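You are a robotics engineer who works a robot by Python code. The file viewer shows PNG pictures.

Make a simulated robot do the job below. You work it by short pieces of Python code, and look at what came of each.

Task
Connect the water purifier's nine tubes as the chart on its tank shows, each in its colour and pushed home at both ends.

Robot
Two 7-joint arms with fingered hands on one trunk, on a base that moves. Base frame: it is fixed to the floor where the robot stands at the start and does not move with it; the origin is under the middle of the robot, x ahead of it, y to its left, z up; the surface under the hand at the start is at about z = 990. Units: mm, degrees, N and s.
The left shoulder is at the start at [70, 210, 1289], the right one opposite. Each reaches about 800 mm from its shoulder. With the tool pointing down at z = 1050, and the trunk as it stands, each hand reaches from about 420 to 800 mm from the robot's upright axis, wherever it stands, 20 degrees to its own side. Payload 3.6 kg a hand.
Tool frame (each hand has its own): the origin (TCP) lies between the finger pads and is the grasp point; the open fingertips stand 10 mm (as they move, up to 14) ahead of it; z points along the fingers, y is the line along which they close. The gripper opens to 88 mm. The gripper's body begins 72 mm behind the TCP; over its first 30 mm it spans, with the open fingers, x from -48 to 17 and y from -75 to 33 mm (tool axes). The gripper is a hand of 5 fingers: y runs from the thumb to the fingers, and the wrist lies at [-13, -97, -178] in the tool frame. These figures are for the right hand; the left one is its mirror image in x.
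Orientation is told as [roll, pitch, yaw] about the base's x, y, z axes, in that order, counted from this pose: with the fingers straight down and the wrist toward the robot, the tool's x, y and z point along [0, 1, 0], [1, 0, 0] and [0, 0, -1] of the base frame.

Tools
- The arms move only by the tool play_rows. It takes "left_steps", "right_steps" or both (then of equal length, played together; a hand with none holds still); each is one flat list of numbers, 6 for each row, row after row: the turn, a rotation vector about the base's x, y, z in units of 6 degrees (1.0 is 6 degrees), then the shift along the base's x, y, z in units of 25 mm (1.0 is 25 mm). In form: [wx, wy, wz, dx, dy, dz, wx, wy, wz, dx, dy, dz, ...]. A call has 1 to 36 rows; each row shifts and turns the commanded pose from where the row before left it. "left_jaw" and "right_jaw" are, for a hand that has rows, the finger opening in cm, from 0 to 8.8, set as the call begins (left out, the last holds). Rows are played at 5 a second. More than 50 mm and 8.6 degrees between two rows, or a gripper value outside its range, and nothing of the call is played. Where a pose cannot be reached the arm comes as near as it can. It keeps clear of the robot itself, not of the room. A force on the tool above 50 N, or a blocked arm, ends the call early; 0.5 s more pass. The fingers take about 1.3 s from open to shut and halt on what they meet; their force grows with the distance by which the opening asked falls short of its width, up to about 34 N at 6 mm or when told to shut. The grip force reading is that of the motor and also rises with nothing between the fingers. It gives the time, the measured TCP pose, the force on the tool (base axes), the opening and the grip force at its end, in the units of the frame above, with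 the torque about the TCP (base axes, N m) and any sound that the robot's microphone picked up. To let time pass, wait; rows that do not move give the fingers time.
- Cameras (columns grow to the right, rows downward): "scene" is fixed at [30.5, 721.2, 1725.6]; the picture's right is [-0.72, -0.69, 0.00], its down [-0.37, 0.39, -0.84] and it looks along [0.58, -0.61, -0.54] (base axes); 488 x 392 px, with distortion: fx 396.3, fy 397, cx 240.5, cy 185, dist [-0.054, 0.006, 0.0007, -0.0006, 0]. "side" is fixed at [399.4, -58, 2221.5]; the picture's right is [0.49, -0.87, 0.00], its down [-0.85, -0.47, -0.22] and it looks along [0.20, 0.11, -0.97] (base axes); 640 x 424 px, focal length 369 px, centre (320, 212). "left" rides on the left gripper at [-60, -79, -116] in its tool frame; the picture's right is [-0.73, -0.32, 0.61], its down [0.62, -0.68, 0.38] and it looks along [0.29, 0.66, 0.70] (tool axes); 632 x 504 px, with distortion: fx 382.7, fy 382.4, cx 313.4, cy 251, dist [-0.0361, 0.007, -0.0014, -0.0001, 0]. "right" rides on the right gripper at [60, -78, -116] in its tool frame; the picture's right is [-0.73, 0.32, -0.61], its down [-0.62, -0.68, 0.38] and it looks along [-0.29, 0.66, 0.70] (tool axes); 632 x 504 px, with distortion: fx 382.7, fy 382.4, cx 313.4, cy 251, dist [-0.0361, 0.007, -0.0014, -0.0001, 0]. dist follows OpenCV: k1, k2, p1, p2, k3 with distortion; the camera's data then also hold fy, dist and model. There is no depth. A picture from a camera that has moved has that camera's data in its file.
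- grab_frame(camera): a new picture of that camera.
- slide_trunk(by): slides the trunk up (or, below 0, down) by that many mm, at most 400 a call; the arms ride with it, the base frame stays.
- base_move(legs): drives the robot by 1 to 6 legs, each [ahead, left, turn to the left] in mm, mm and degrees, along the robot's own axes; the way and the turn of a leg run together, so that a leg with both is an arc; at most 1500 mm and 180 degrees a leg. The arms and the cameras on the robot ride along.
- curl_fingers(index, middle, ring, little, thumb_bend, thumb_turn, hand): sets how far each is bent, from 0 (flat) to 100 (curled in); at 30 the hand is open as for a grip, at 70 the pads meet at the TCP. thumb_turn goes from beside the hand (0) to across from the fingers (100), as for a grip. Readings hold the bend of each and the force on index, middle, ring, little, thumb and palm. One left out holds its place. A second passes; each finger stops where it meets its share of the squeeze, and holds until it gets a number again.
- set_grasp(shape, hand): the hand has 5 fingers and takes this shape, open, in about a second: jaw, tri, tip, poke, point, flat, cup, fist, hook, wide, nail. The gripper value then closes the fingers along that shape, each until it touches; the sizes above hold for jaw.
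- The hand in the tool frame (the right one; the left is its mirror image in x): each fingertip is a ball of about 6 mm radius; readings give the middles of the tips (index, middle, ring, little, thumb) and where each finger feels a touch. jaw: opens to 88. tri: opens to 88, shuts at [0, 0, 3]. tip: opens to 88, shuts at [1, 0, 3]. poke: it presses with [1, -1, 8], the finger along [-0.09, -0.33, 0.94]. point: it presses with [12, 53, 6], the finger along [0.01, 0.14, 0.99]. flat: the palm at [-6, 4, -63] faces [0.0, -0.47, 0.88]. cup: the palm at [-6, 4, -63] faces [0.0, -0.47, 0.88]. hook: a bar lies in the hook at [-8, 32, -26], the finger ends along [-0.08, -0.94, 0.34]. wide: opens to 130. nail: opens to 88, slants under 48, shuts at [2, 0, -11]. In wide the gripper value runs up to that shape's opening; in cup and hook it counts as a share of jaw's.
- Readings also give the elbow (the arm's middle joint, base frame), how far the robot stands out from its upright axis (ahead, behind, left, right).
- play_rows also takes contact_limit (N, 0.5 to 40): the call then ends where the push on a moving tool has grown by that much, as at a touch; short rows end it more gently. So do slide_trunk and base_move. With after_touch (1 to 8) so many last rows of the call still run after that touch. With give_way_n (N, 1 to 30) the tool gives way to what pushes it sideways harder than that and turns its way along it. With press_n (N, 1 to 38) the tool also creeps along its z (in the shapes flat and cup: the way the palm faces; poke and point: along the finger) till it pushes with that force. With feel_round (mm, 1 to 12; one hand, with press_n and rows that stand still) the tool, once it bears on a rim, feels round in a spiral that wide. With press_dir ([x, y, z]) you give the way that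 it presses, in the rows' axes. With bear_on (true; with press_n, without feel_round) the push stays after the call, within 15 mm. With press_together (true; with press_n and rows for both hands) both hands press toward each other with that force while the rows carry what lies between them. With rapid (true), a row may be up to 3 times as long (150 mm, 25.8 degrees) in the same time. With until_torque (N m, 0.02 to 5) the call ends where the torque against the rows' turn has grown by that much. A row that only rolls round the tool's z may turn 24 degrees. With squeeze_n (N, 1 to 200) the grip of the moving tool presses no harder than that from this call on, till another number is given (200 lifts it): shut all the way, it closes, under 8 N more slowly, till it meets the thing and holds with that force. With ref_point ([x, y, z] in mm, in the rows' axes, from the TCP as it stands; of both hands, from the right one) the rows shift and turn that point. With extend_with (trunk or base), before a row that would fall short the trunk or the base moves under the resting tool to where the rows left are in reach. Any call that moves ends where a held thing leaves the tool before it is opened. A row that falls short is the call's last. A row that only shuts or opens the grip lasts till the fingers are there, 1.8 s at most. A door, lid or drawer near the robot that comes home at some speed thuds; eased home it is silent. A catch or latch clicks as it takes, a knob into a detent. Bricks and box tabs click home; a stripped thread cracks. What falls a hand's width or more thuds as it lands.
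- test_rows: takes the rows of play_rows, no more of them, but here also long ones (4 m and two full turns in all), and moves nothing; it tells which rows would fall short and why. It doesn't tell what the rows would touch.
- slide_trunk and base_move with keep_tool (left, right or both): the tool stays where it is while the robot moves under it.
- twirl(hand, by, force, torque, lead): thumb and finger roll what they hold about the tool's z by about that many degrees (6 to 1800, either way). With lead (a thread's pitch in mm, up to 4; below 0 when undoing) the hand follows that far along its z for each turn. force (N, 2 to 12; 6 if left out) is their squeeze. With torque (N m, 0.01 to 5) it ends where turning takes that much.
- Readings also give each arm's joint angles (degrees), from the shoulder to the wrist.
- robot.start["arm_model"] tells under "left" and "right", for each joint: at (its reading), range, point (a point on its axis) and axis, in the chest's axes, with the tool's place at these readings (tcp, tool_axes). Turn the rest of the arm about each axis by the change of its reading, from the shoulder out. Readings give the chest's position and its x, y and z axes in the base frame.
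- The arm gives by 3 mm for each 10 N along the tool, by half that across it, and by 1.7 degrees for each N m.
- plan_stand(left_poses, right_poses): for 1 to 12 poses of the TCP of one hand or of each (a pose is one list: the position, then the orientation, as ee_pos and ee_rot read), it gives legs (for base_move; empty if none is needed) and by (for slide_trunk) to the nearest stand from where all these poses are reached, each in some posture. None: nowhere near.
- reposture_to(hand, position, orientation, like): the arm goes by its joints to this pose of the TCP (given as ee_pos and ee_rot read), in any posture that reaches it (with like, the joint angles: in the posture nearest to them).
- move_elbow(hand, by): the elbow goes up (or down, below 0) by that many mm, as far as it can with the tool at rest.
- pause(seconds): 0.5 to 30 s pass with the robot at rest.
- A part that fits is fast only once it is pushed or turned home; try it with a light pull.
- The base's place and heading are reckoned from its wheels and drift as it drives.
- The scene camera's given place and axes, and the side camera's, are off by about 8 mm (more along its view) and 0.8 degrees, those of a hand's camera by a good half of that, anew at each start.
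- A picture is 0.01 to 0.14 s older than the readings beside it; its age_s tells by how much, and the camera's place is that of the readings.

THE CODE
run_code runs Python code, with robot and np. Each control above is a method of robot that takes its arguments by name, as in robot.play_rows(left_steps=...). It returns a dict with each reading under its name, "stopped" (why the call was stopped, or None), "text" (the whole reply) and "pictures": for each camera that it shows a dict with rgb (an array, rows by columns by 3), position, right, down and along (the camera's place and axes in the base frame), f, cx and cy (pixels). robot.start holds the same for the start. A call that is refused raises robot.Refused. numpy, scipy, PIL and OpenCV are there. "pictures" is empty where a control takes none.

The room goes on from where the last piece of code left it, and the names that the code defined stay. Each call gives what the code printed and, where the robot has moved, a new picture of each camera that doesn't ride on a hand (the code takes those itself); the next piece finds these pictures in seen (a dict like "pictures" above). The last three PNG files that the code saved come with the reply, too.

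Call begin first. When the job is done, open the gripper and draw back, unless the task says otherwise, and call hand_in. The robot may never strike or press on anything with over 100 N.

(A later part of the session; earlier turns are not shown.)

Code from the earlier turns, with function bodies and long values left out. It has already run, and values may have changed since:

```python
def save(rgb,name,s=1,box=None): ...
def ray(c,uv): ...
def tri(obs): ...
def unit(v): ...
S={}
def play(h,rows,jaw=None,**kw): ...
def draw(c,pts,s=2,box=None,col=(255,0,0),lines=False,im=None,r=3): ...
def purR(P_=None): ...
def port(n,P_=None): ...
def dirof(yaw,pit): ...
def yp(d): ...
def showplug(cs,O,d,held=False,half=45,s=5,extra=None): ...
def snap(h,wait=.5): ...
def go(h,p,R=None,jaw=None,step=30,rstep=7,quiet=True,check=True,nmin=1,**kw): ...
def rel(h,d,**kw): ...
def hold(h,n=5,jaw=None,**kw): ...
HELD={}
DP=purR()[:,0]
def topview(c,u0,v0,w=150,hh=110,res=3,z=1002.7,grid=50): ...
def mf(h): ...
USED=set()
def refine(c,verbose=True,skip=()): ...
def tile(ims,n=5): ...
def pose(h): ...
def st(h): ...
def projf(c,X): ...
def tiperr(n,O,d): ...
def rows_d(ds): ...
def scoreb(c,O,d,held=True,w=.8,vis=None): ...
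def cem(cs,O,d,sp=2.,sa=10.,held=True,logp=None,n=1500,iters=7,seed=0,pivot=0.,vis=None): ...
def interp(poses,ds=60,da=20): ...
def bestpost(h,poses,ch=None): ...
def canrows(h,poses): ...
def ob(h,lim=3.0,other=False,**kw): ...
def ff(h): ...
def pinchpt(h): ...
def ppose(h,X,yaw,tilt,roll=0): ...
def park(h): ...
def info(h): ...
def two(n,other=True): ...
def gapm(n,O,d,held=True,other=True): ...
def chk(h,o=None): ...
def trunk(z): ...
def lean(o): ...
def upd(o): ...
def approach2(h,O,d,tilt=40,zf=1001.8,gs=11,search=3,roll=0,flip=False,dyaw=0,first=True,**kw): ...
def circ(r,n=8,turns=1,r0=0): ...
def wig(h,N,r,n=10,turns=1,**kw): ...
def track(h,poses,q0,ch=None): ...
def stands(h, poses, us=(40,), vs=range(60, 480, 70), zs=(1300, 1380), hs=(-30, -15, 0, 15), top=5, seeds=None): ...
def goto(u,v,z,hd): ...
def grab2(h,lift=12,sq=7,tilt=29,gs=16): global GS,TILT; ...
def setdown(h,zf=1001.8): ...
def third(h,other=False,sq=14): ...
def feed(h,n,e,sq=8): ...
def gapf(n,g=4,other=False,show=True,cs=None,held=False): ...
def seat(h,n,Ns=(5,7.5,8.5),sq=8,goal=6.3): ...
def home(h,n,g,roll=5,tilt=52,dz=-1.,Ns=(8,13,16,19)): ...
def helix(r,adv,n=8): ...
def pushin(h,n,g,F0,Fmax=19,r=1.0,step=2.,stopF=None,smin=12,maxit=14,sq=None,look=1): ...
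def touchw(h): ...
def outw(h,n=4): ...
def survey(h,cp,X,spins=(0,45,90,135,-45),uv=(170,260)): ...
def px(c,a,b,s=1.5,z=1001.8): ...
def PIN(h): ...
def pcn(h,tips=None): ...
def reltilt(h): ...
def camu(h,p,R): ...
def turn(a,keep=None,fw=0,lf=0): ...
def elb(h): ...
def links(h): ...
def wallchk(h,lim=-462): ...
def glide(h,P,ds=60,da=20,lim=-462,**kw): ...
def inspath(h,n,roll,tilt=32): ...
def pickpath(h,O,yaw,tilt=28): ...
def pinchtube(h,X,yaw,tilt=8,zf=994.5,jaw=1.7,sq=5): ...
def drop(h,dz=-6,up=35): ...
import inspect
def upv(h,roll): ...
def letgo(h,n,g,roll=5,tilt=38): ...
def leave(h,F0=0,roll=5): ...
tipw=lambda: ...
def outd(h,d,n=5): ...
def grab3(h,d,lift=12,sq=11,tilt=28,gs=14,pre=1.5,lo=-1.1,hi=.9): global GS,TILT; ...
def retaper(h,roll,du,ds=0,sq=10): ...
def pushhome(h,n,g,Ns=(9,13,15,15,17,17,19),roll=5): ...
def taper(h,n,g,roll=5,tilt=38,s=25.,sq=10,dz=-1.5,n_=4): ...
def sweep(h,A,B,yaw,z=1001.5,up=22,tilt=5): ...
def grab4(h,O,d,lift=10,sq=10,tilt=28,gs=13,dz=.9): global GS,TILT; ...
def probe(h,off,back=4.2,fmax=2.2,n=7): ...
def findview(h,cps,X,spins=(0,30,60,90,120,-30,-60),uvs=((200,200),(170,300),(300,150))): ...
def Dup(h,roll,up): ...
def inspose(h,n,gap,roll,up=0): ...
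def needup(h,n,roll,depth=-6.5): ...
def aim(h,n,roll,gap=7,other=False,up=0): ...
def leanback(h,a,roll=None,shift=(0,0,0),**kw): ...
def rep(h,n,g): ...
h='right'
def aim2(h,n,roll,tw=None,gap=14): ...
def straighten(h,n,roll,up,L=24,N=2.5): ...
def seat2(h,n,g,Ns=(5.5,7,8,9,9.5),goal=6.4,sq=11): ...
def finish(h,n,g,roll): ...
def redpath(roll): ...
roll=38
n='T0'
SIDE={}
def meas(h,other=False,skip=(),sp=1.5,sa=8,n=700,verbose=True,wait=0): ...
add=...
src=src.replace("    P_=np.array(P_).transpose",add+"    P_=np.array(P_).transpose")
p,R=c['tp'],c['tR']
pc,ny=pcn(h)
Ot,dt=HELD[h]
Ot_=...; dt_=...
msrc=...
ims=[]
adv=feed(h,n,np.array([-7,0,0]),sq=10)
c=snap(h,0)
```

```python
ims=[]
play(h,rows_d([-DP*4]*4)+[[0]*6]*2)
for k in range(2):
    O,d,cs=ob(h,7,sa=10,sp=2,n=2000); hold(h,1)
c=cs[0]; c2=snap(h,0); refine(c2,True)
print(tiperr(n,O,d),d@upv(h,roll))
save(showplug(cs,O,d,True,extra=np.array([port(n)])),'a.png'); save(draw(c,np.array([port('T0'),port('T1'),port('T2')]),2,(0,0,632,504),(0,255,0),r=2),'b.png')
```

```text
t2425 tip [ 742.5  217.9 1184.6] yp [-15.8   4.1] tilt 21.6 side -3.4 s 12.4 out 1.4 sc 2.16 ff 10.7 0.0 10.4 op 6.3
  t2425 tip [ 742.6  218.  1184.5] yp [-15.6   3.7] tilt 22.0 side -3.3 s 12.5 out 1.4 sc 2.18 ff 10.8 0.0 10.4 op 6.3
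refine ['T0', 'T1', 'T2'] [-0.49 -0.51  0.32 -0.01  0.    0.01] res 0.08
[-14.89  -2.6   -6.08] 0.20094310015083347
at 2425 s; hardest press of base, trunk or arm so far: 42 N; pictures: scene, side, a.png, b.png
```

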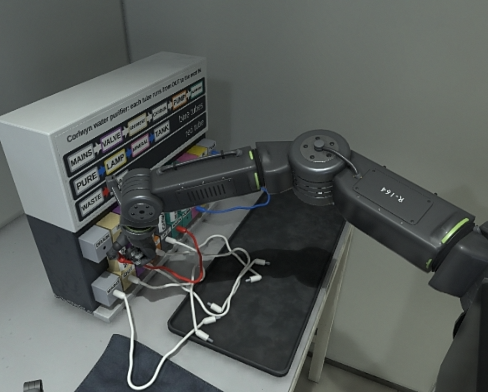

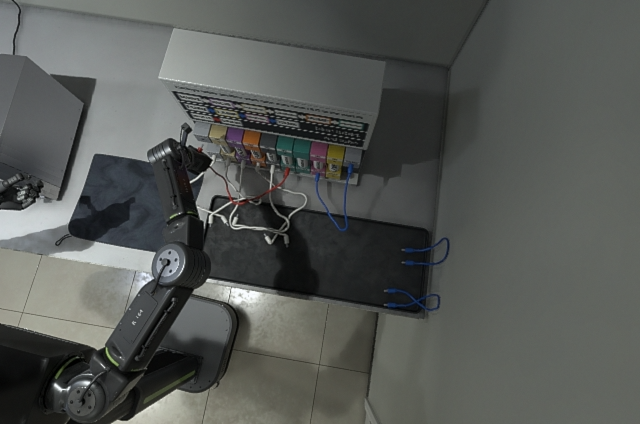

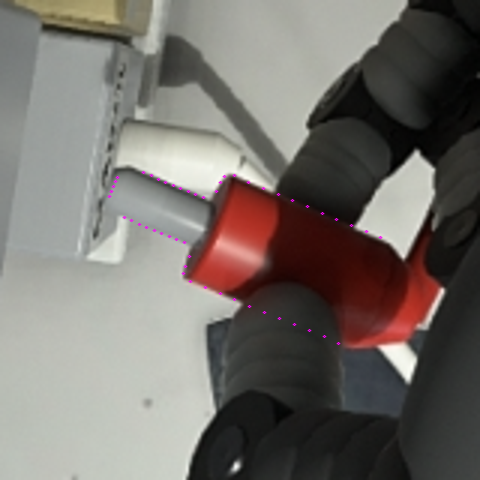

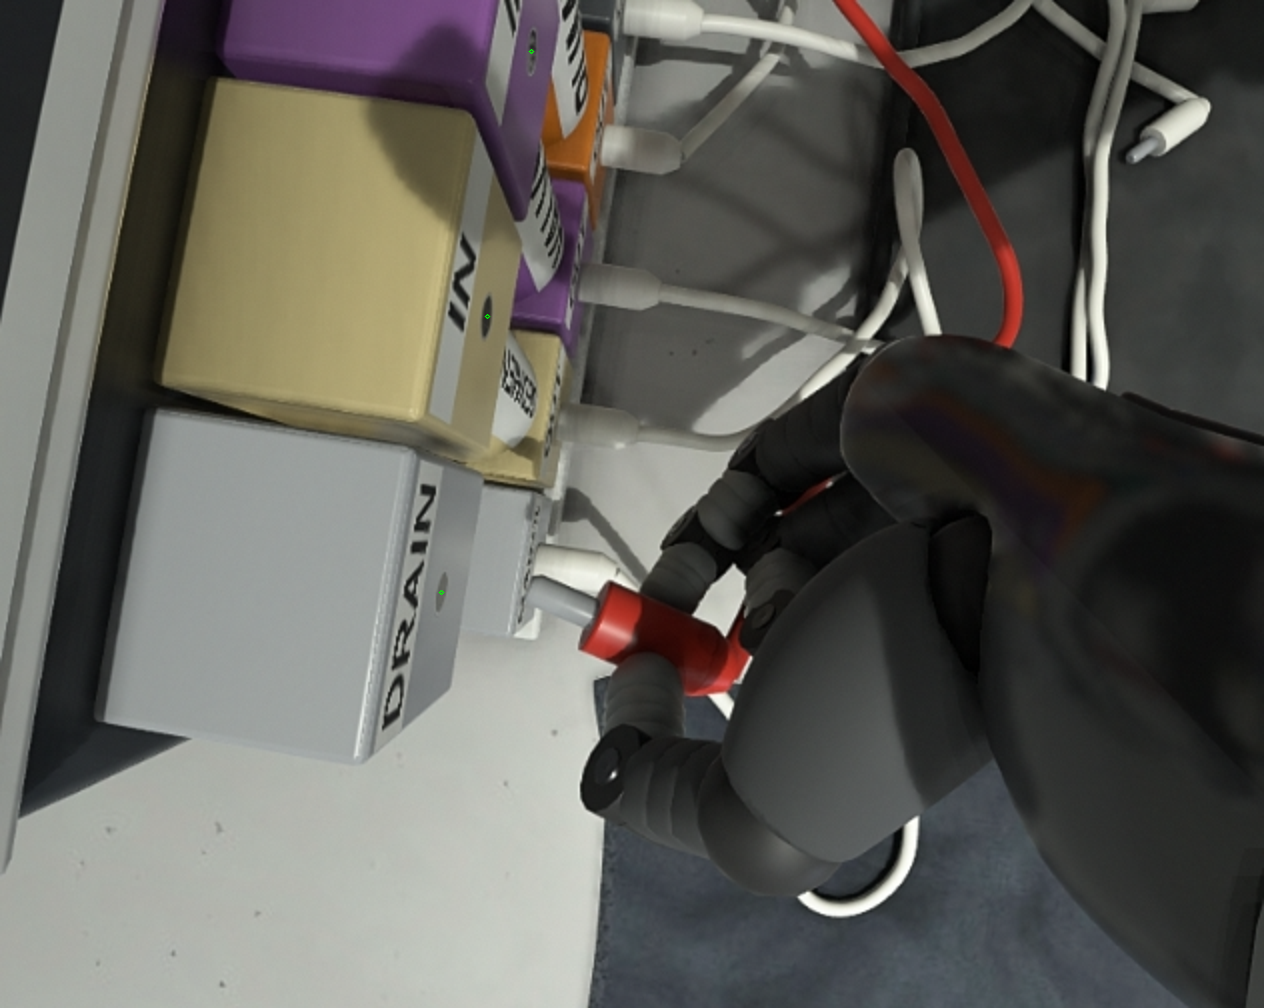

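```python
ims=[]
up=aim2(h,n,roll,tw=27)
adv=feed(h,n,np.array([-7,0,0]),sq=10); print('adv',adv,camu(h,*pose(h)))
c=snap(h,0); save(c['rgb'],'b.png',3,box=(180,220,420,400)); info(h); g=rep(h,n,10.5); save(tile(ims,4),'a.png',.6)
```

```text
t2427 tip [ 737.5  220.1 1193.7] yp [-5.5  6.8] tilt 19.4 side -4.3 s 12.3 out 1.0 sc 2.05 ff 10.9 0.1 10.5 op 6.3
  t2428 tip [ 742.9  222.2 1189.7] yp [-7.1  4.6] tilt 19.7 side -2.6 s 12.4 out 1.1 sc 2.02 ff 10.8 0.1 10.4 op 6.3
  t2429 tip [ 742.9  222.3 1189.6] yp [-7.   4.7] tilt 19.7 side -2.6 s 12.4 out 1.1 sc 2.01 ff 10.9 0.0 10.4 op 6.3
  aim [-14.7   1.6  -0.9] up 7.1 side -1.6 cam u -29.6
   adv -0.6 [0.3 0.1 0.6]
   adv 0.8 [ 0.1 -0.3  0.1]
   adv 2.2 [-1.2  0.2 -0.1]
   adv 3.6 [-2.5  0.1 -0.4]
adv 3.5999999999999996 -10.987815136075481
   bend [74.0, 100.0] [50.0, 100.0] I [3.0, 8.6, -9.9] M [-7.4, -2.9, -49.1] T [0.7, -12.1, -12.2] ff [10.7, 0.0, 10.3] touch [[1.5, 4.5, -10.0], [0.8, -8.4, -11.6]]
   gap 8.9 [-1.   0.2] sc 2.28 s 12.3 ff 10.7 10.3
     pinch [-21.2   0.7  -1.9] F [-2.7 -0.  -1. ] dff 0.4 cam -11
at 2436 s; hardest press of base, trunk or arm so far: 42 N; pictures: scene, side, b.png, a.png
```

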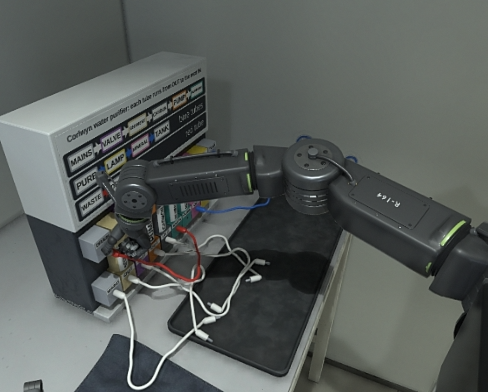

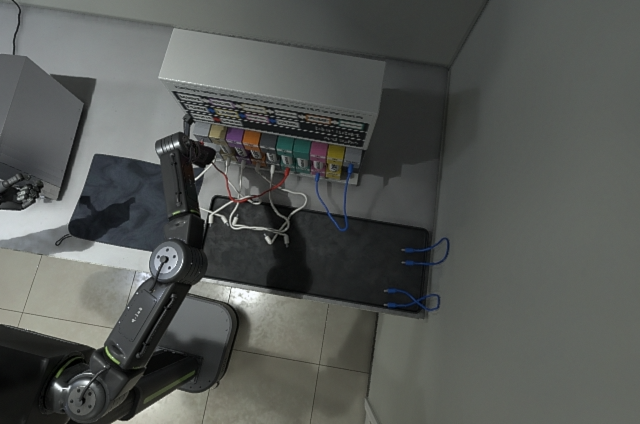

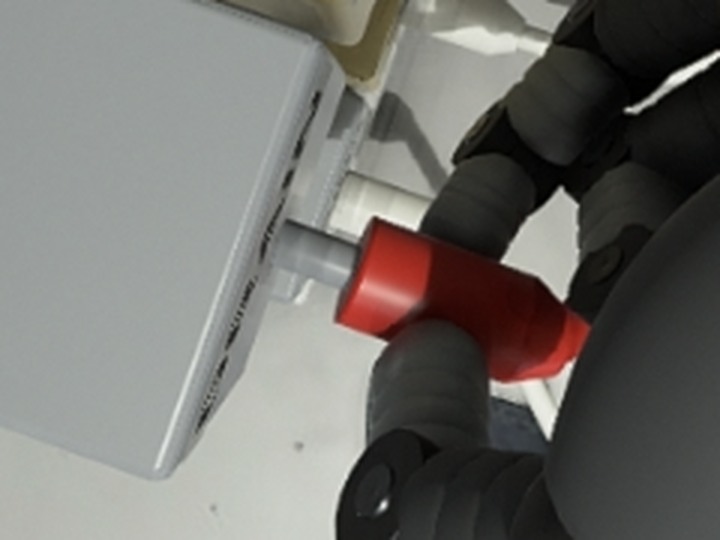

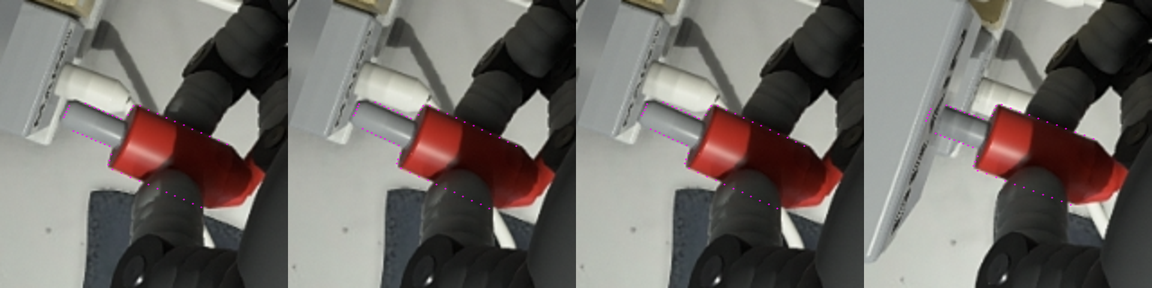

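```python
ims=[]
g=straighten(h,n,roll,5)
g=seat2(h,n,g); save(tile(ims,4),'a.png',.6)
```

```text
gap 9.2 [1.3 2. ] sc 2.35 s 11.9 ff 10.9 10.0
     pinch [-21.   -0.8   0.3] F [-2.3 -0.1 -1.2] dff 0.9 cam -11
   wig adv 2.6 F [-3.3 -0.1 -1.9] []
   gap 6.7 [2.2 3.6] sc 2.32 s 11.9 ff 11.7 10.9
     pinch [-18.6  -0.7   0.3] F [-3.3 -0.2 -1.9] dff 0.8 cam -9
   wig adv 3.0 F [-5.7  0.3 -1.7] []
   gap 4.9 [2.  1.9] sc 2.40 s 11.4 ff 11.8 10.8
     pinch [-16.3  -0.9   0.7] F [-5.7  0.1 -1.7] dff 1.0 cam -7
at 2446 s; hardest press of base, trunk or arm so far: 42 N; pictures: scene, side, a.png
```

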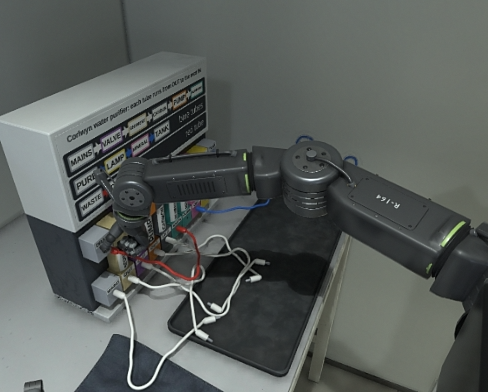

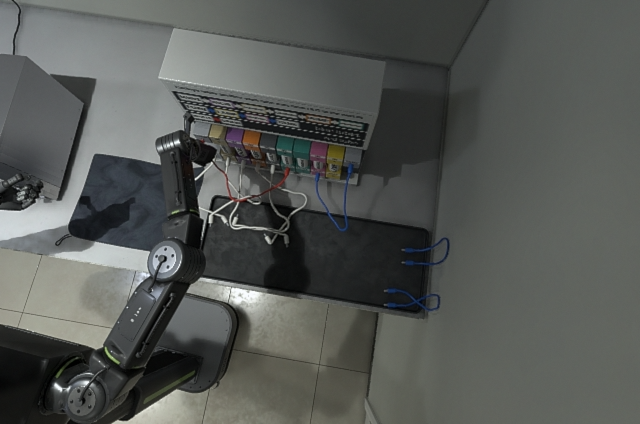

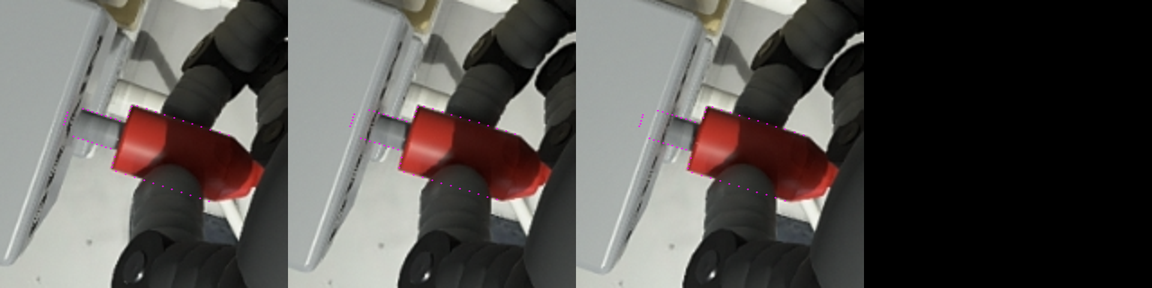

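```python
ims=[]
g,ok,F0=finish(h,n,g,roll)
save(tile(ims,4),'a.png',.6); st(h)
```

```text
gap 4.9 [1.3 4.3] sc 2.27 s 31.8 ff 0.0 0.0
   bend [74.0, 100.0] [50.0, 100.0] I [4.1, 7.9, -10.0] M [-6.6, -1.5, -49.2] T [2.0, -11.6, -12.1] ff [10.1, 0.1, 8.4] touch [[5.1, 5.3, -9.7], [4.3, -8.3, -9.4]]
   out 1.210737600097998 F [-2.3 -0.1  0.2]
   gap 5.0 [-1.   1.6] sc 2.13 s 24.8 ff 10.1 8.4
   wig adv 2.6 F [-7.3 -0.3 -0. ] []
   gap 4.4 [-0.9  0.8] sc 2.12 s 23.7 ff 12.9 12.2
     out -4.313182858148876 None
   wig adv 3.2 F [-9.6 -0.5  0.2] []
   gap 1.2 [ 0.9 -2.8] sc 1.96 s 23.2 ff 13.7 12.7
     out -3.0481157878123026 None
HEARD snap
   wig adv 2.8 F [-14.2   0.1  -0. ] []
   gap -0.1 [ 1.3 -2.2] sc 2.14 s 22.2 ff 14.0 14.9
     out -1.6749583613868757 None
   wig adv 0.4 F [-15.2  -0.8   0.1] []
   gap -0.2 [ 0.6 -1.7] sc 2.14 s 22.5 ff 13.8 14.9
     out -0.8994617206139393 None
   wig adv 0.2 F [-17.2  -0.6   0.2] []
   gap -0.1 [ 0.1 -2.3] sc 2.15 s 22.1 ff 14.4 16.1
     out -0.9426199603904302 None
   wig adv 0.3 F [-17.4  -0.2  -0.1] []
   gap -0.1 [ 1.1 -1.8] sc 2.16 s 21.9 ff 14.4 15.9
     out 0.2498040408826244 None
   wig adv 1.5 F [-18.9  -0.2   0.2] []
   gap -0.1 [ 1.  -1.9] sc 2.13 s 21.1 ff 14.4 16.6
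     out -0.8691717004998933 None
NOT HOME T0 gap -0.1
right p [ 744.5   225.79 1177.8 ] q [  96.   27. -108.   65.   78.  -58.  156.] elb [ 369.  101. 1394.] F [-18.85  -0.18   0.1 ] open 7.5 grip 12.1
at 2486 s; hardest press of base, trunk or arm so far: 42 N; pictures: scene, side, a.png
```

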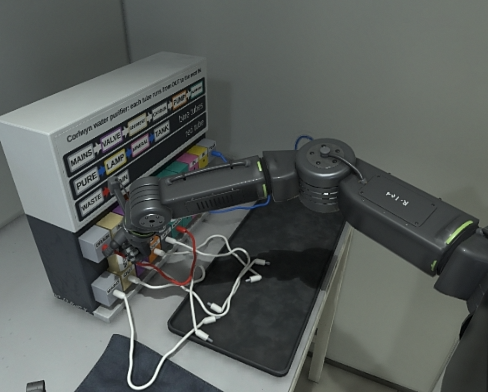

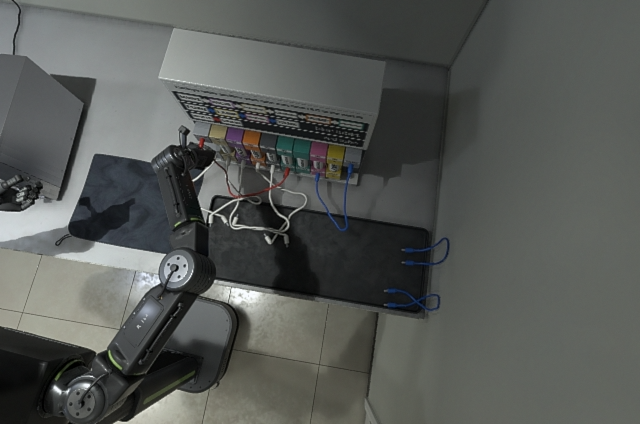

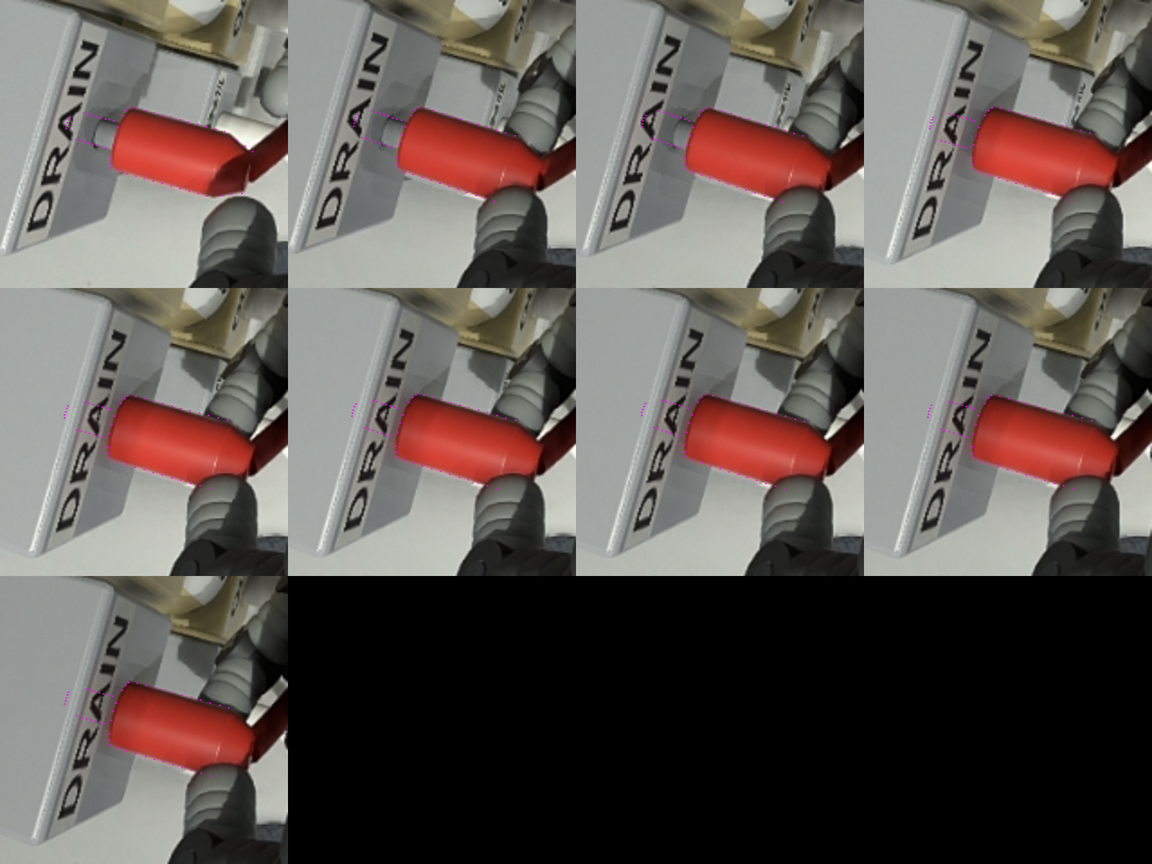

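```python
USED.add('T0'); leave(h,F0,roll)
HEARD=[]
_upd1=upd
def upd(o):
    if isinstance(o,dict) and o.get('heard'): HEARD.append(str(o['heard']))
    return _upd1(o)
def pushhome(h,n,g,Ns=(9,13,15,15,17,17,19),roll=5):
    k0=len(HEARD); sn=lambda:any('snap' in x for x in HEARD[k0:])
    for N in Ns:
        o=wig(h,N,1.2 if N<10 else 1.8,n=10,squeeze_n=12); g=gapf(n,.5 if sn() else g,held=True); f=purR().T@mf(h)
        if sn() or o['stopped'] or S['s']<17 or np.hypot(f[1],f[2])>4 or min(S[h+'_finger forces'][0],S[h+'_finger forces'][4])<2: break
        a=yp(purR().T@S['plug'][1]); lat=np.clip(np.radians(a)*30*.5,-.7,.7); play(h,rows_d([[0,lat[0],lat[1]]])+[[0]*6])
    print('HOME' if sn() else 'NOT HOME',n,'gap %.1f'%g)
    if sn(): USED.add(n)
    return g,sn()
glide(h,[ppose(h,[620,190,1260],15,32,35)])
c=survey(h,np.array([400,40,1300.]),np.array([560,90,1000.]),uv=(220,210))
save(c['rgb'],'a.png',1.5); save(topview(c,570,80,w=230,hh=170,res=2.4),'b.png'); st(h)
```

```text
right p [ 438.1    17.08 1155.  ] q [ 102.   94. -108.  109.   95.  -55.   30.] elb [  78.  -73. 1368.] F [ 0.67  0.08 -0.1 ] open 22.0 grip 0.0
at 2498 s; hardest press of base, trunk or arm so far: 42 N; pictures: scene, side, a.png, b.png
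```

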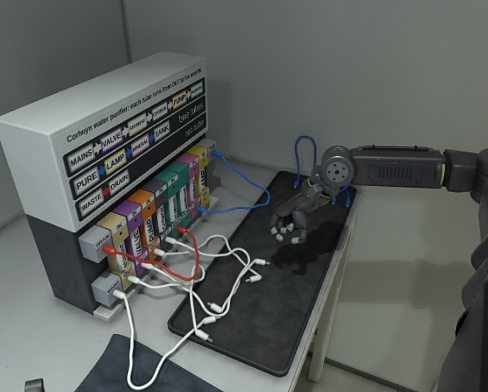

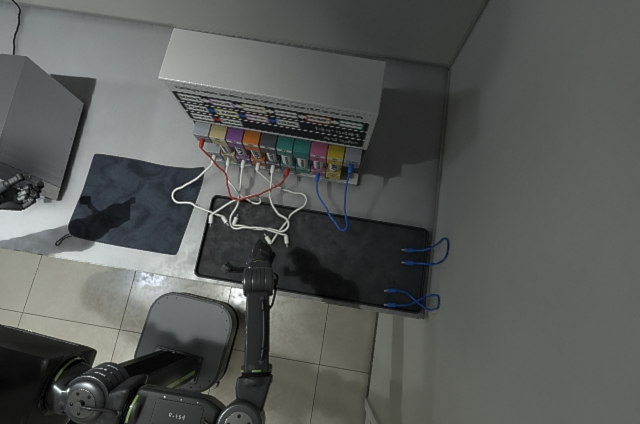

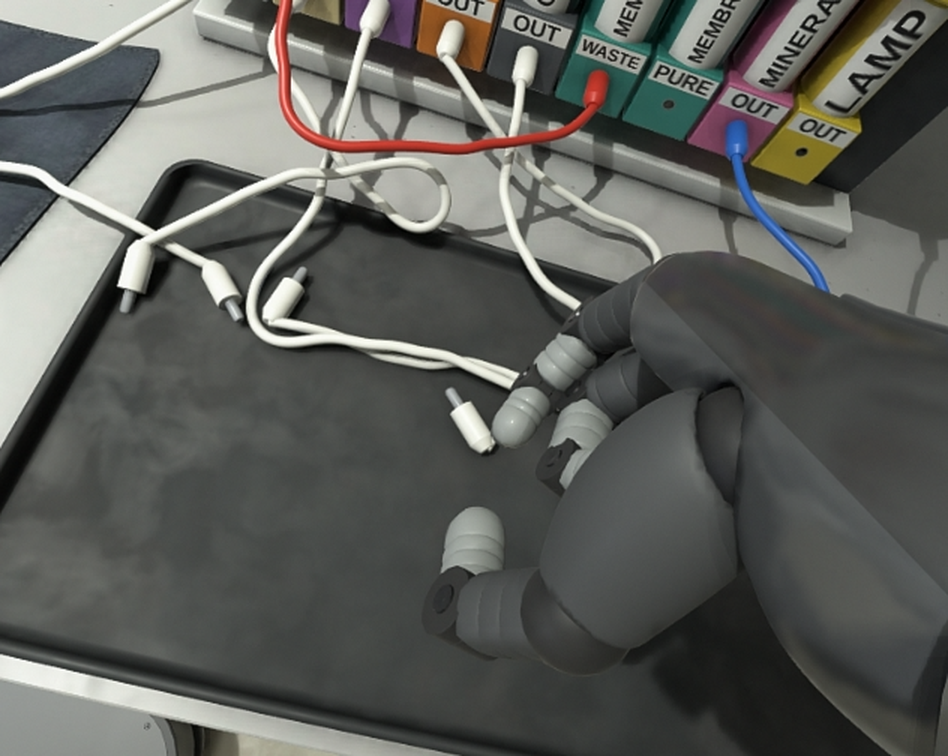

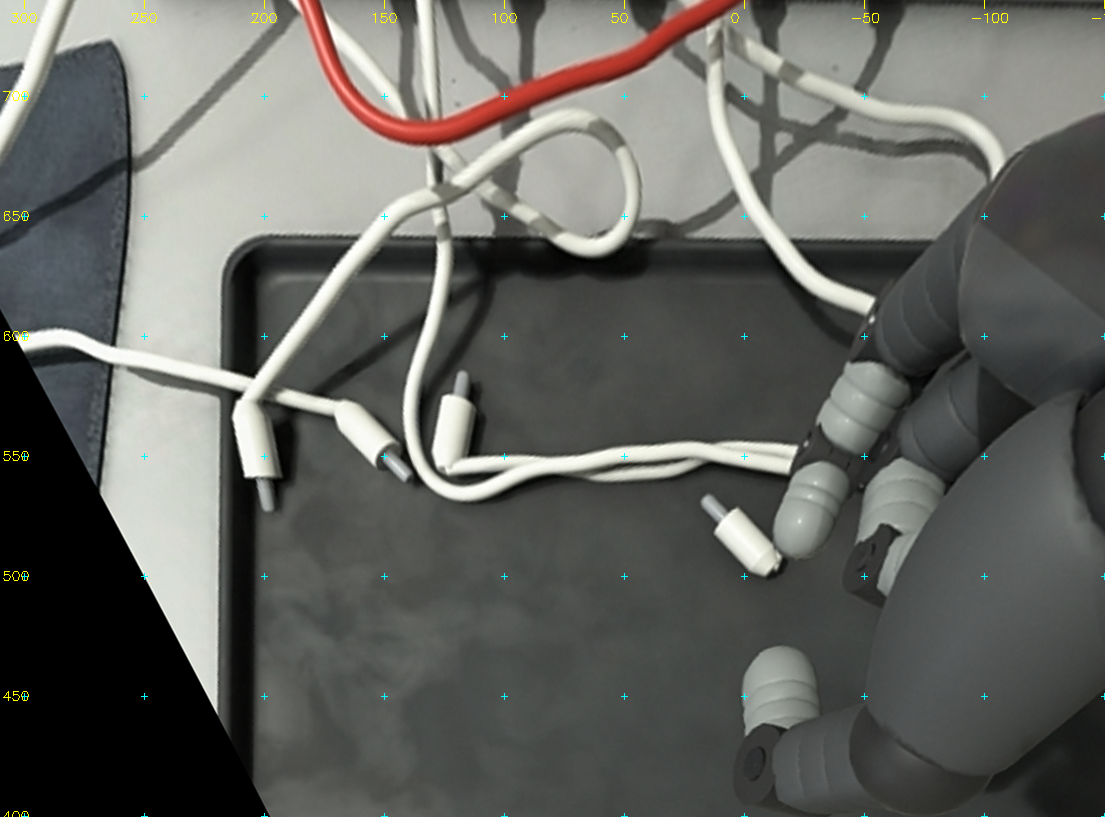

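```python
def toppath(h,O,yaw,tilt,n,roll,zs=1130):
    X=np.array(O,float)-13*dirof(yaw,0); Pn=port(n); P=[ppose(h,X+[0,0,40],yaw,tilt),ppose(h,X,yaw,tilt),ppose(h,X+[0,0,60],yaw,tilt)]
    A=np.array([X[0],X[1],zs]); B=np.array([620,Pn[1],1215.]); k=max(2,int(abs(yaw)/40))
    for i in range(1,k+1): f=i/k; P.append(ppose(h,A+(B-A)*f,yaw*(1-f),tilt+(26-tilt)*f,roll*min(1,1.3*f)))
    return P+inspath(h,n,roll,27)
for nm,O_,y_,n_ in (('w5',[505,-63,1002],195,'T1'),('w4',[500,160,1002],190,'T4'),('w1',[549,151,1002],230,'T2')):
    for tilt in (12,24):
        w,Qs,Es=bestpost(h,toppath(h,O_,y_,tilt,n_,35)); print(nm,tilt,round(w),np.round(Qs[0]),np.round(Es[1]))
```

```text
w5 12 -145 [  82.   43. -127.   28.  149.  -76. -131.] [ 309.   26. 1306.]
w5 24 -198 [  82.   40. -131.   26.  148.  -76. -125.] [ 319.   39. 1303.]
w4 12 5 [  81.   42. -110.   63.  135.  -75.  -94.] [ 323.   44. 1303.]
w4 24 -13 [  90.   28. -141.   52.  163.  -80. -101.] [ 362.   96. 1322.]
w1 12 -216 [  97.   10. -146.   46.  163.  -80. -144.] [ 380.  130. 1346.]
w1 24 -266 [  96.   20. -146.   60.  147.  -80. -122.] [ 379.  203. 1268.]
at 2498 s; hardest press of base, trunk or arm so far: 42 N; pictures: none, as the robot has not moved
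```

```python
for nm,O_,y_,n_ in (('w5',[505,-63,1002],-160,'T1'),('w4',[500,160,1002],-160,'T4'),('w1',[549,151,1002],-130,'T2')):
    P=toppath('left',O_,y_,24,n_,55)
    print(nm,stands('left',interp(P),vs=(200,270,340,410),hs=(-60,-45,-30,-15),zs=(1380,1450),top=6))
```

```text
w5 [(6, 40, 200, 1380, -45), (5, 40, 200, 1450, -45), (4, 40, 340, 1450, -60), (4, 40, 340, 1380, -60), (4, 40, 270, 1380, -45), (1, 40, 410, 1380, -60)]
w4 [(16, 40, 410, 1450, -60), (14, 40, 410, 1380, -60), (8, 40, 410, 1380, -45), (7, 40, 410, 1450, -45), (4, 40, 340, 1450, -45), (1, 40, 340, 1450, -60)]
w1 [(24, 40, 270, 1450, -15), (24, 40, 270, 1380, -15), (24, 40, 200, 1450, -15), (22, 40, 200, 1380, -15), (21, 40, 410, 1450, -30), (21, 40, 410, 1380, -30)]
at 2498 s; hardest press of base, trunk or arm so far: 42 N; pictures: none, as the robot has not moved
```

```python
c1=c
p,R=ppose(h,[520,150,1075],30,20); glide(h,[(p+[0,0,60],R),(p,R)]); c2=snap(h); refine(c2,False)
save(c2['rgb'],'a.png',1.5); st(h)
```

```text
right p [ 520.12  151.22 1064.  ] q [  88.   56. -118.  120.   31.  -77.  144.] elb [ 263.  -20. 1355.] F [ 0.44 -0.26  0.8 ] open 22.0 grip 0.1
at 2504 s; hardest press of base, trunk or arm so far: 42 N; pictures: scene, side, a.png
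```

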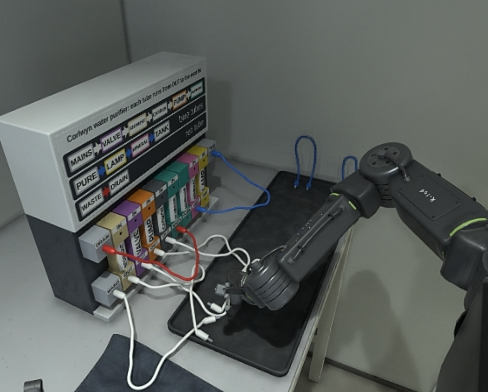

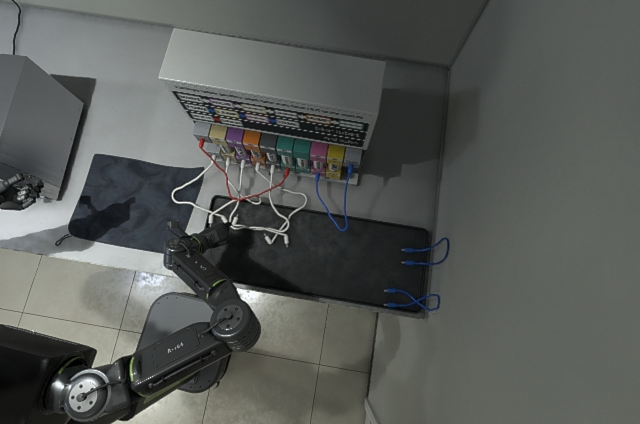

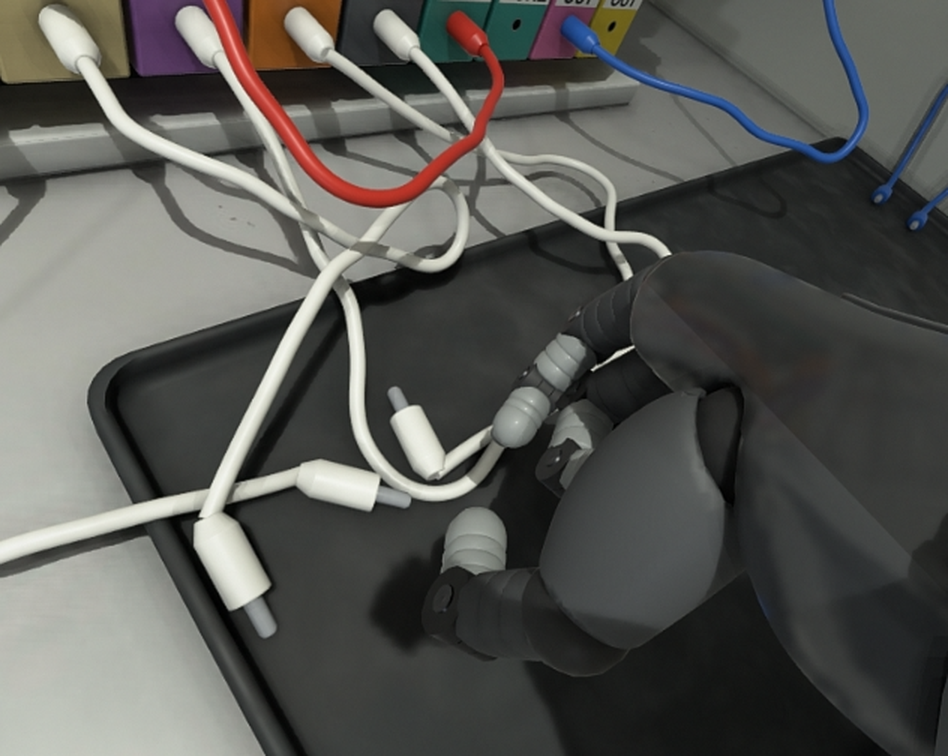

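```python
def curve3(ca,pa,cb,pb,s=1.5):
    # points along polyline pa (view a) matched to polyline pb (view b)
    pb=np.array(pb,float)/s; fine=np.vstack([pb[i]+(pb[i+1]-pb[i])*t for i in range(len(pb)-1) for t in np.linspace(0,1,40)]); out=[]
    for q in np.array(pa,float)/s:
        o,v=ray(ca,q); Xs=o+v*np.arange(60,520,.5)[:,None]; Xs=Xs[(Xs[:,2]>985)&(Xs[:,2]<1250)]; uv=projf(cb,Xs)
        D=np.linalg.norm(uv[:,None]-fine[None],axis=2).min(1); i=D.argmin(); out.append(Xs[i]); print(np.round(Xs[i],1),'res %.1f'%D[i])
    return np.array(out)
print(tri([(c1,np.array([143,243])/1.5),(c2,np.array([209,517])/1.5)]))
print(tri([(c1,np.array([128,309])/1.5),(c2,np.array([268,633])/1.5)]))
Xs=curve3(c1,[(170,226),(200,211),(240,192),(275,178)],c2,[(209,517),(245,435),(285,352),(320,285),(360,245),(405,207)])
```

```text
(array([ 566.44,  201.43, 1012.32]), [array([ 0.1, -0.1]), array([0. , 0.2])])
(array([531.11, 200.5 , 995.75]), [array([-1.2,  1.3]), array([-0.3, -3.3])])
[ 576.5  188.4 1020.6] res 0.0
[ 587.3  174.7 1026.7] res 0.4
[ 601.2  156.2 1034.7] res 0.2
[ 612.9  140.1 1040. ] res 0.4
at 2504 s; hardest press of base, trunk or arm so far: 42 N; pictures: none, as the robot has not moved
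```

```python
hold(h,3,jaw=2.0,squeeze_n=20)
X=np.array([579,185,1020.5]); P=[ppose(h,X+[-25,0,45],110,6),ppose(h,X+[0,0,22],125,4),ppose(h,X,125,4),ppose(h,X+[-15,0,12],125,4),ppose(h,[475,120,1014],105,8)]
ok,t=canrows(h,P); print(ok,t); assert ok
glide(h,P[:2]); c=snap(h); refine(c,False); go(h,*P[2],step=4,contact_limit=3)
c=snap(h); save(c['rgb'],'a.png',1.5); print(pinchpt(h))
```

```text
True every row is in reach
[ 581.62  185.52 1020.9 ]
at 2515 s; hardest press of base, trunk or arm so far: 42 N; pictures: scene, side, a.png
```

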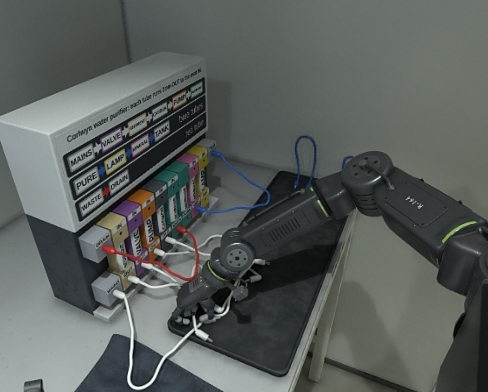

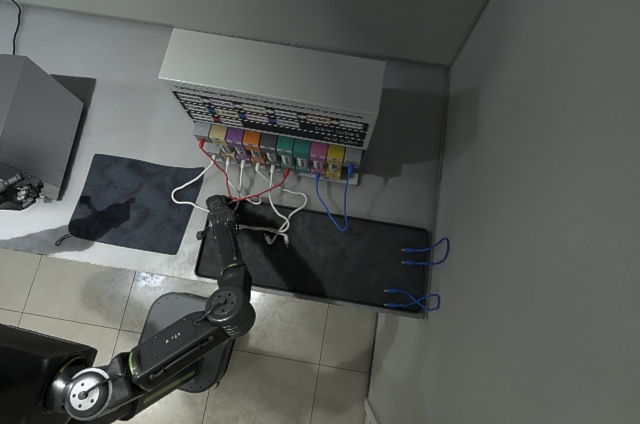

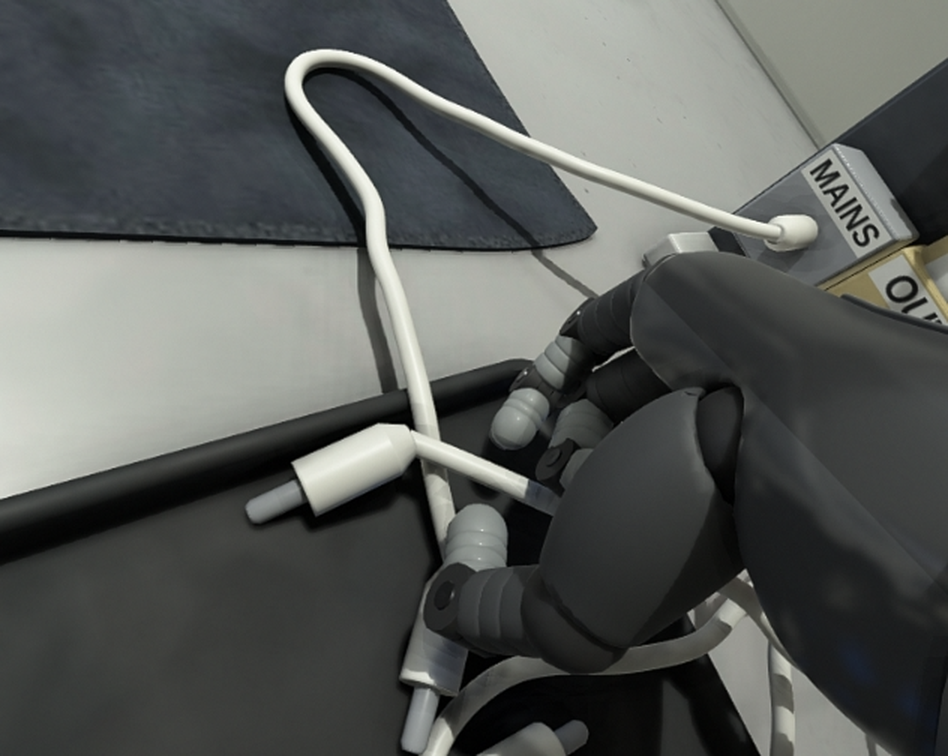

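```python
rel(h,[0,0,-4],step=2,contact_limit=3); hold(h,7,jaw=0,squeeze_n=5); info(h)
rel(h,[-18,-3,18],step=6); c=snap(h); save(c['rgb'],'a.png',1.5); info(h)
```

```text
bend [75.0, 99.0] [50.0, 100.0] I [3.4, 5.3, -9.4] M [-8.8, -1.8, -46.7] T [2.4, -10.5, -11.4] ff [0.0, 0.1, 0.0] touch []
   bend [75.0, 99.0] [50.0, 100.0] I [3.4, 5.3, -9.4] M [-8.8, -1.8, -46.7] T [2.4, -10.5, -11.4] ff [0.1, 0.0, 0.0] touch []
at 2522 s; hardest press of base, trunk or arm so far: 42 N; pictures: scene, side, a.png
```

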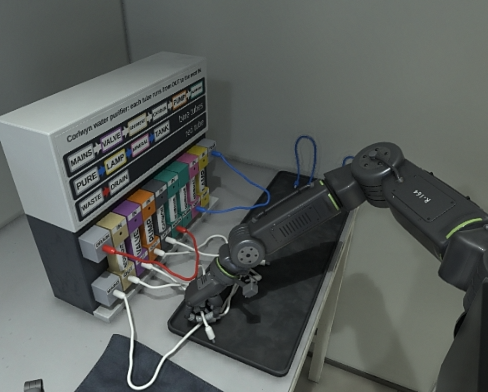

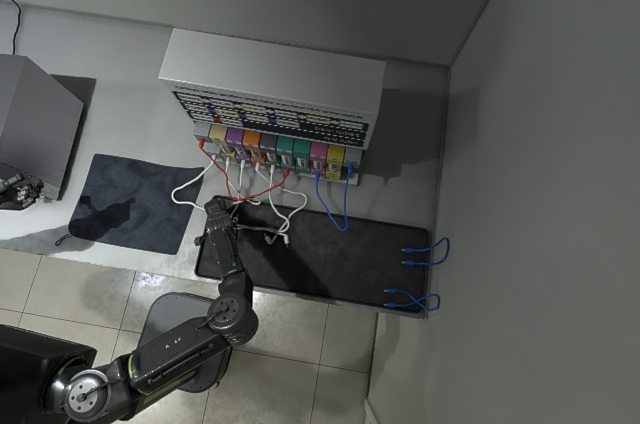

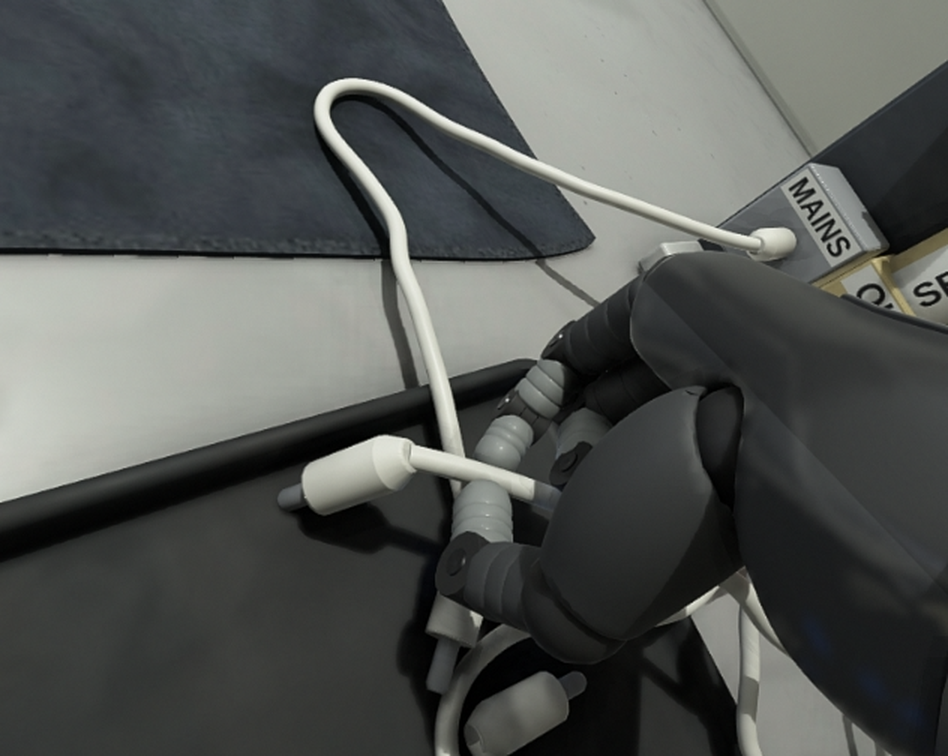

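```python
P=[ppose(h,[555,178,1052],122,4),ppose(h,[485,150,1050],112,4),ppose(h,[478,140,1032],110,4),ppose(h,[462,95,1009],108,4)]
ok,t=canrows(h,P); print(ok,t); assert ok
for p,R in P: go(h,p,R,step=10,rstep=4,check=False)
c=snap(h); save(c['rgb'],'a.png',1.5)
```

```text
True every row is in reach
at 2529 s; hardest press of base, trunk or arm so far: 42 N; pictures: scene, side, a.png
```

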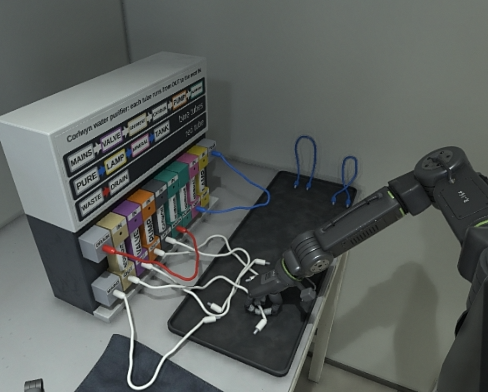

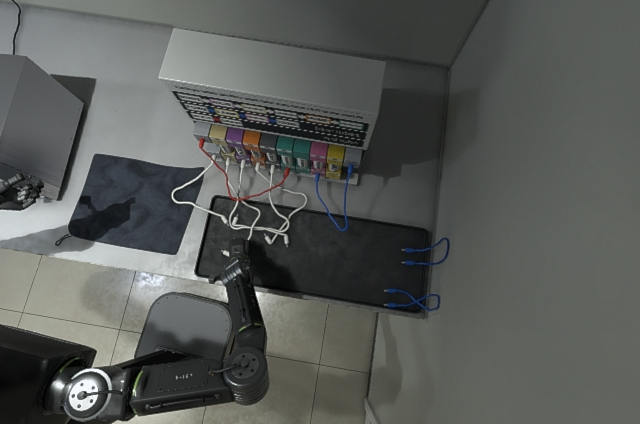

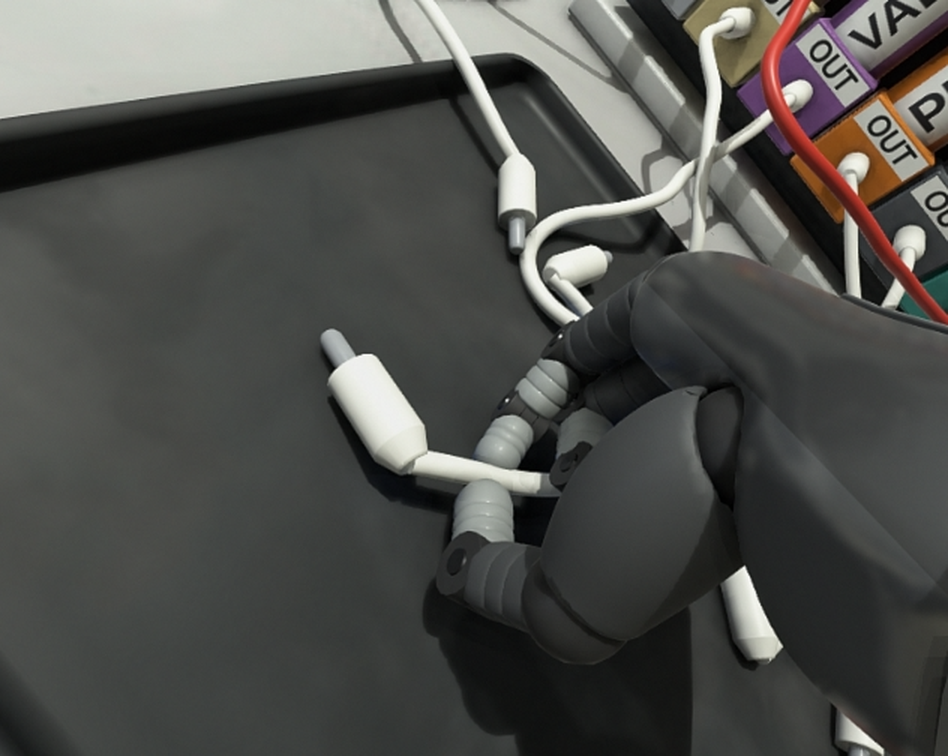

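```python
import inspect
h='right'
drop(h)
c=snap(h); save(c['rgb'],'a.png',1.5); save(topview(c,500,100,150,120),'b.png'); print(pinchpt(h))
```

```text
[ 459.12   94.58 1038.37]
at 2535 s; hardest press of base, trunk or arm so far: 42 N; pictures: scene, side, a.png, b.png
```

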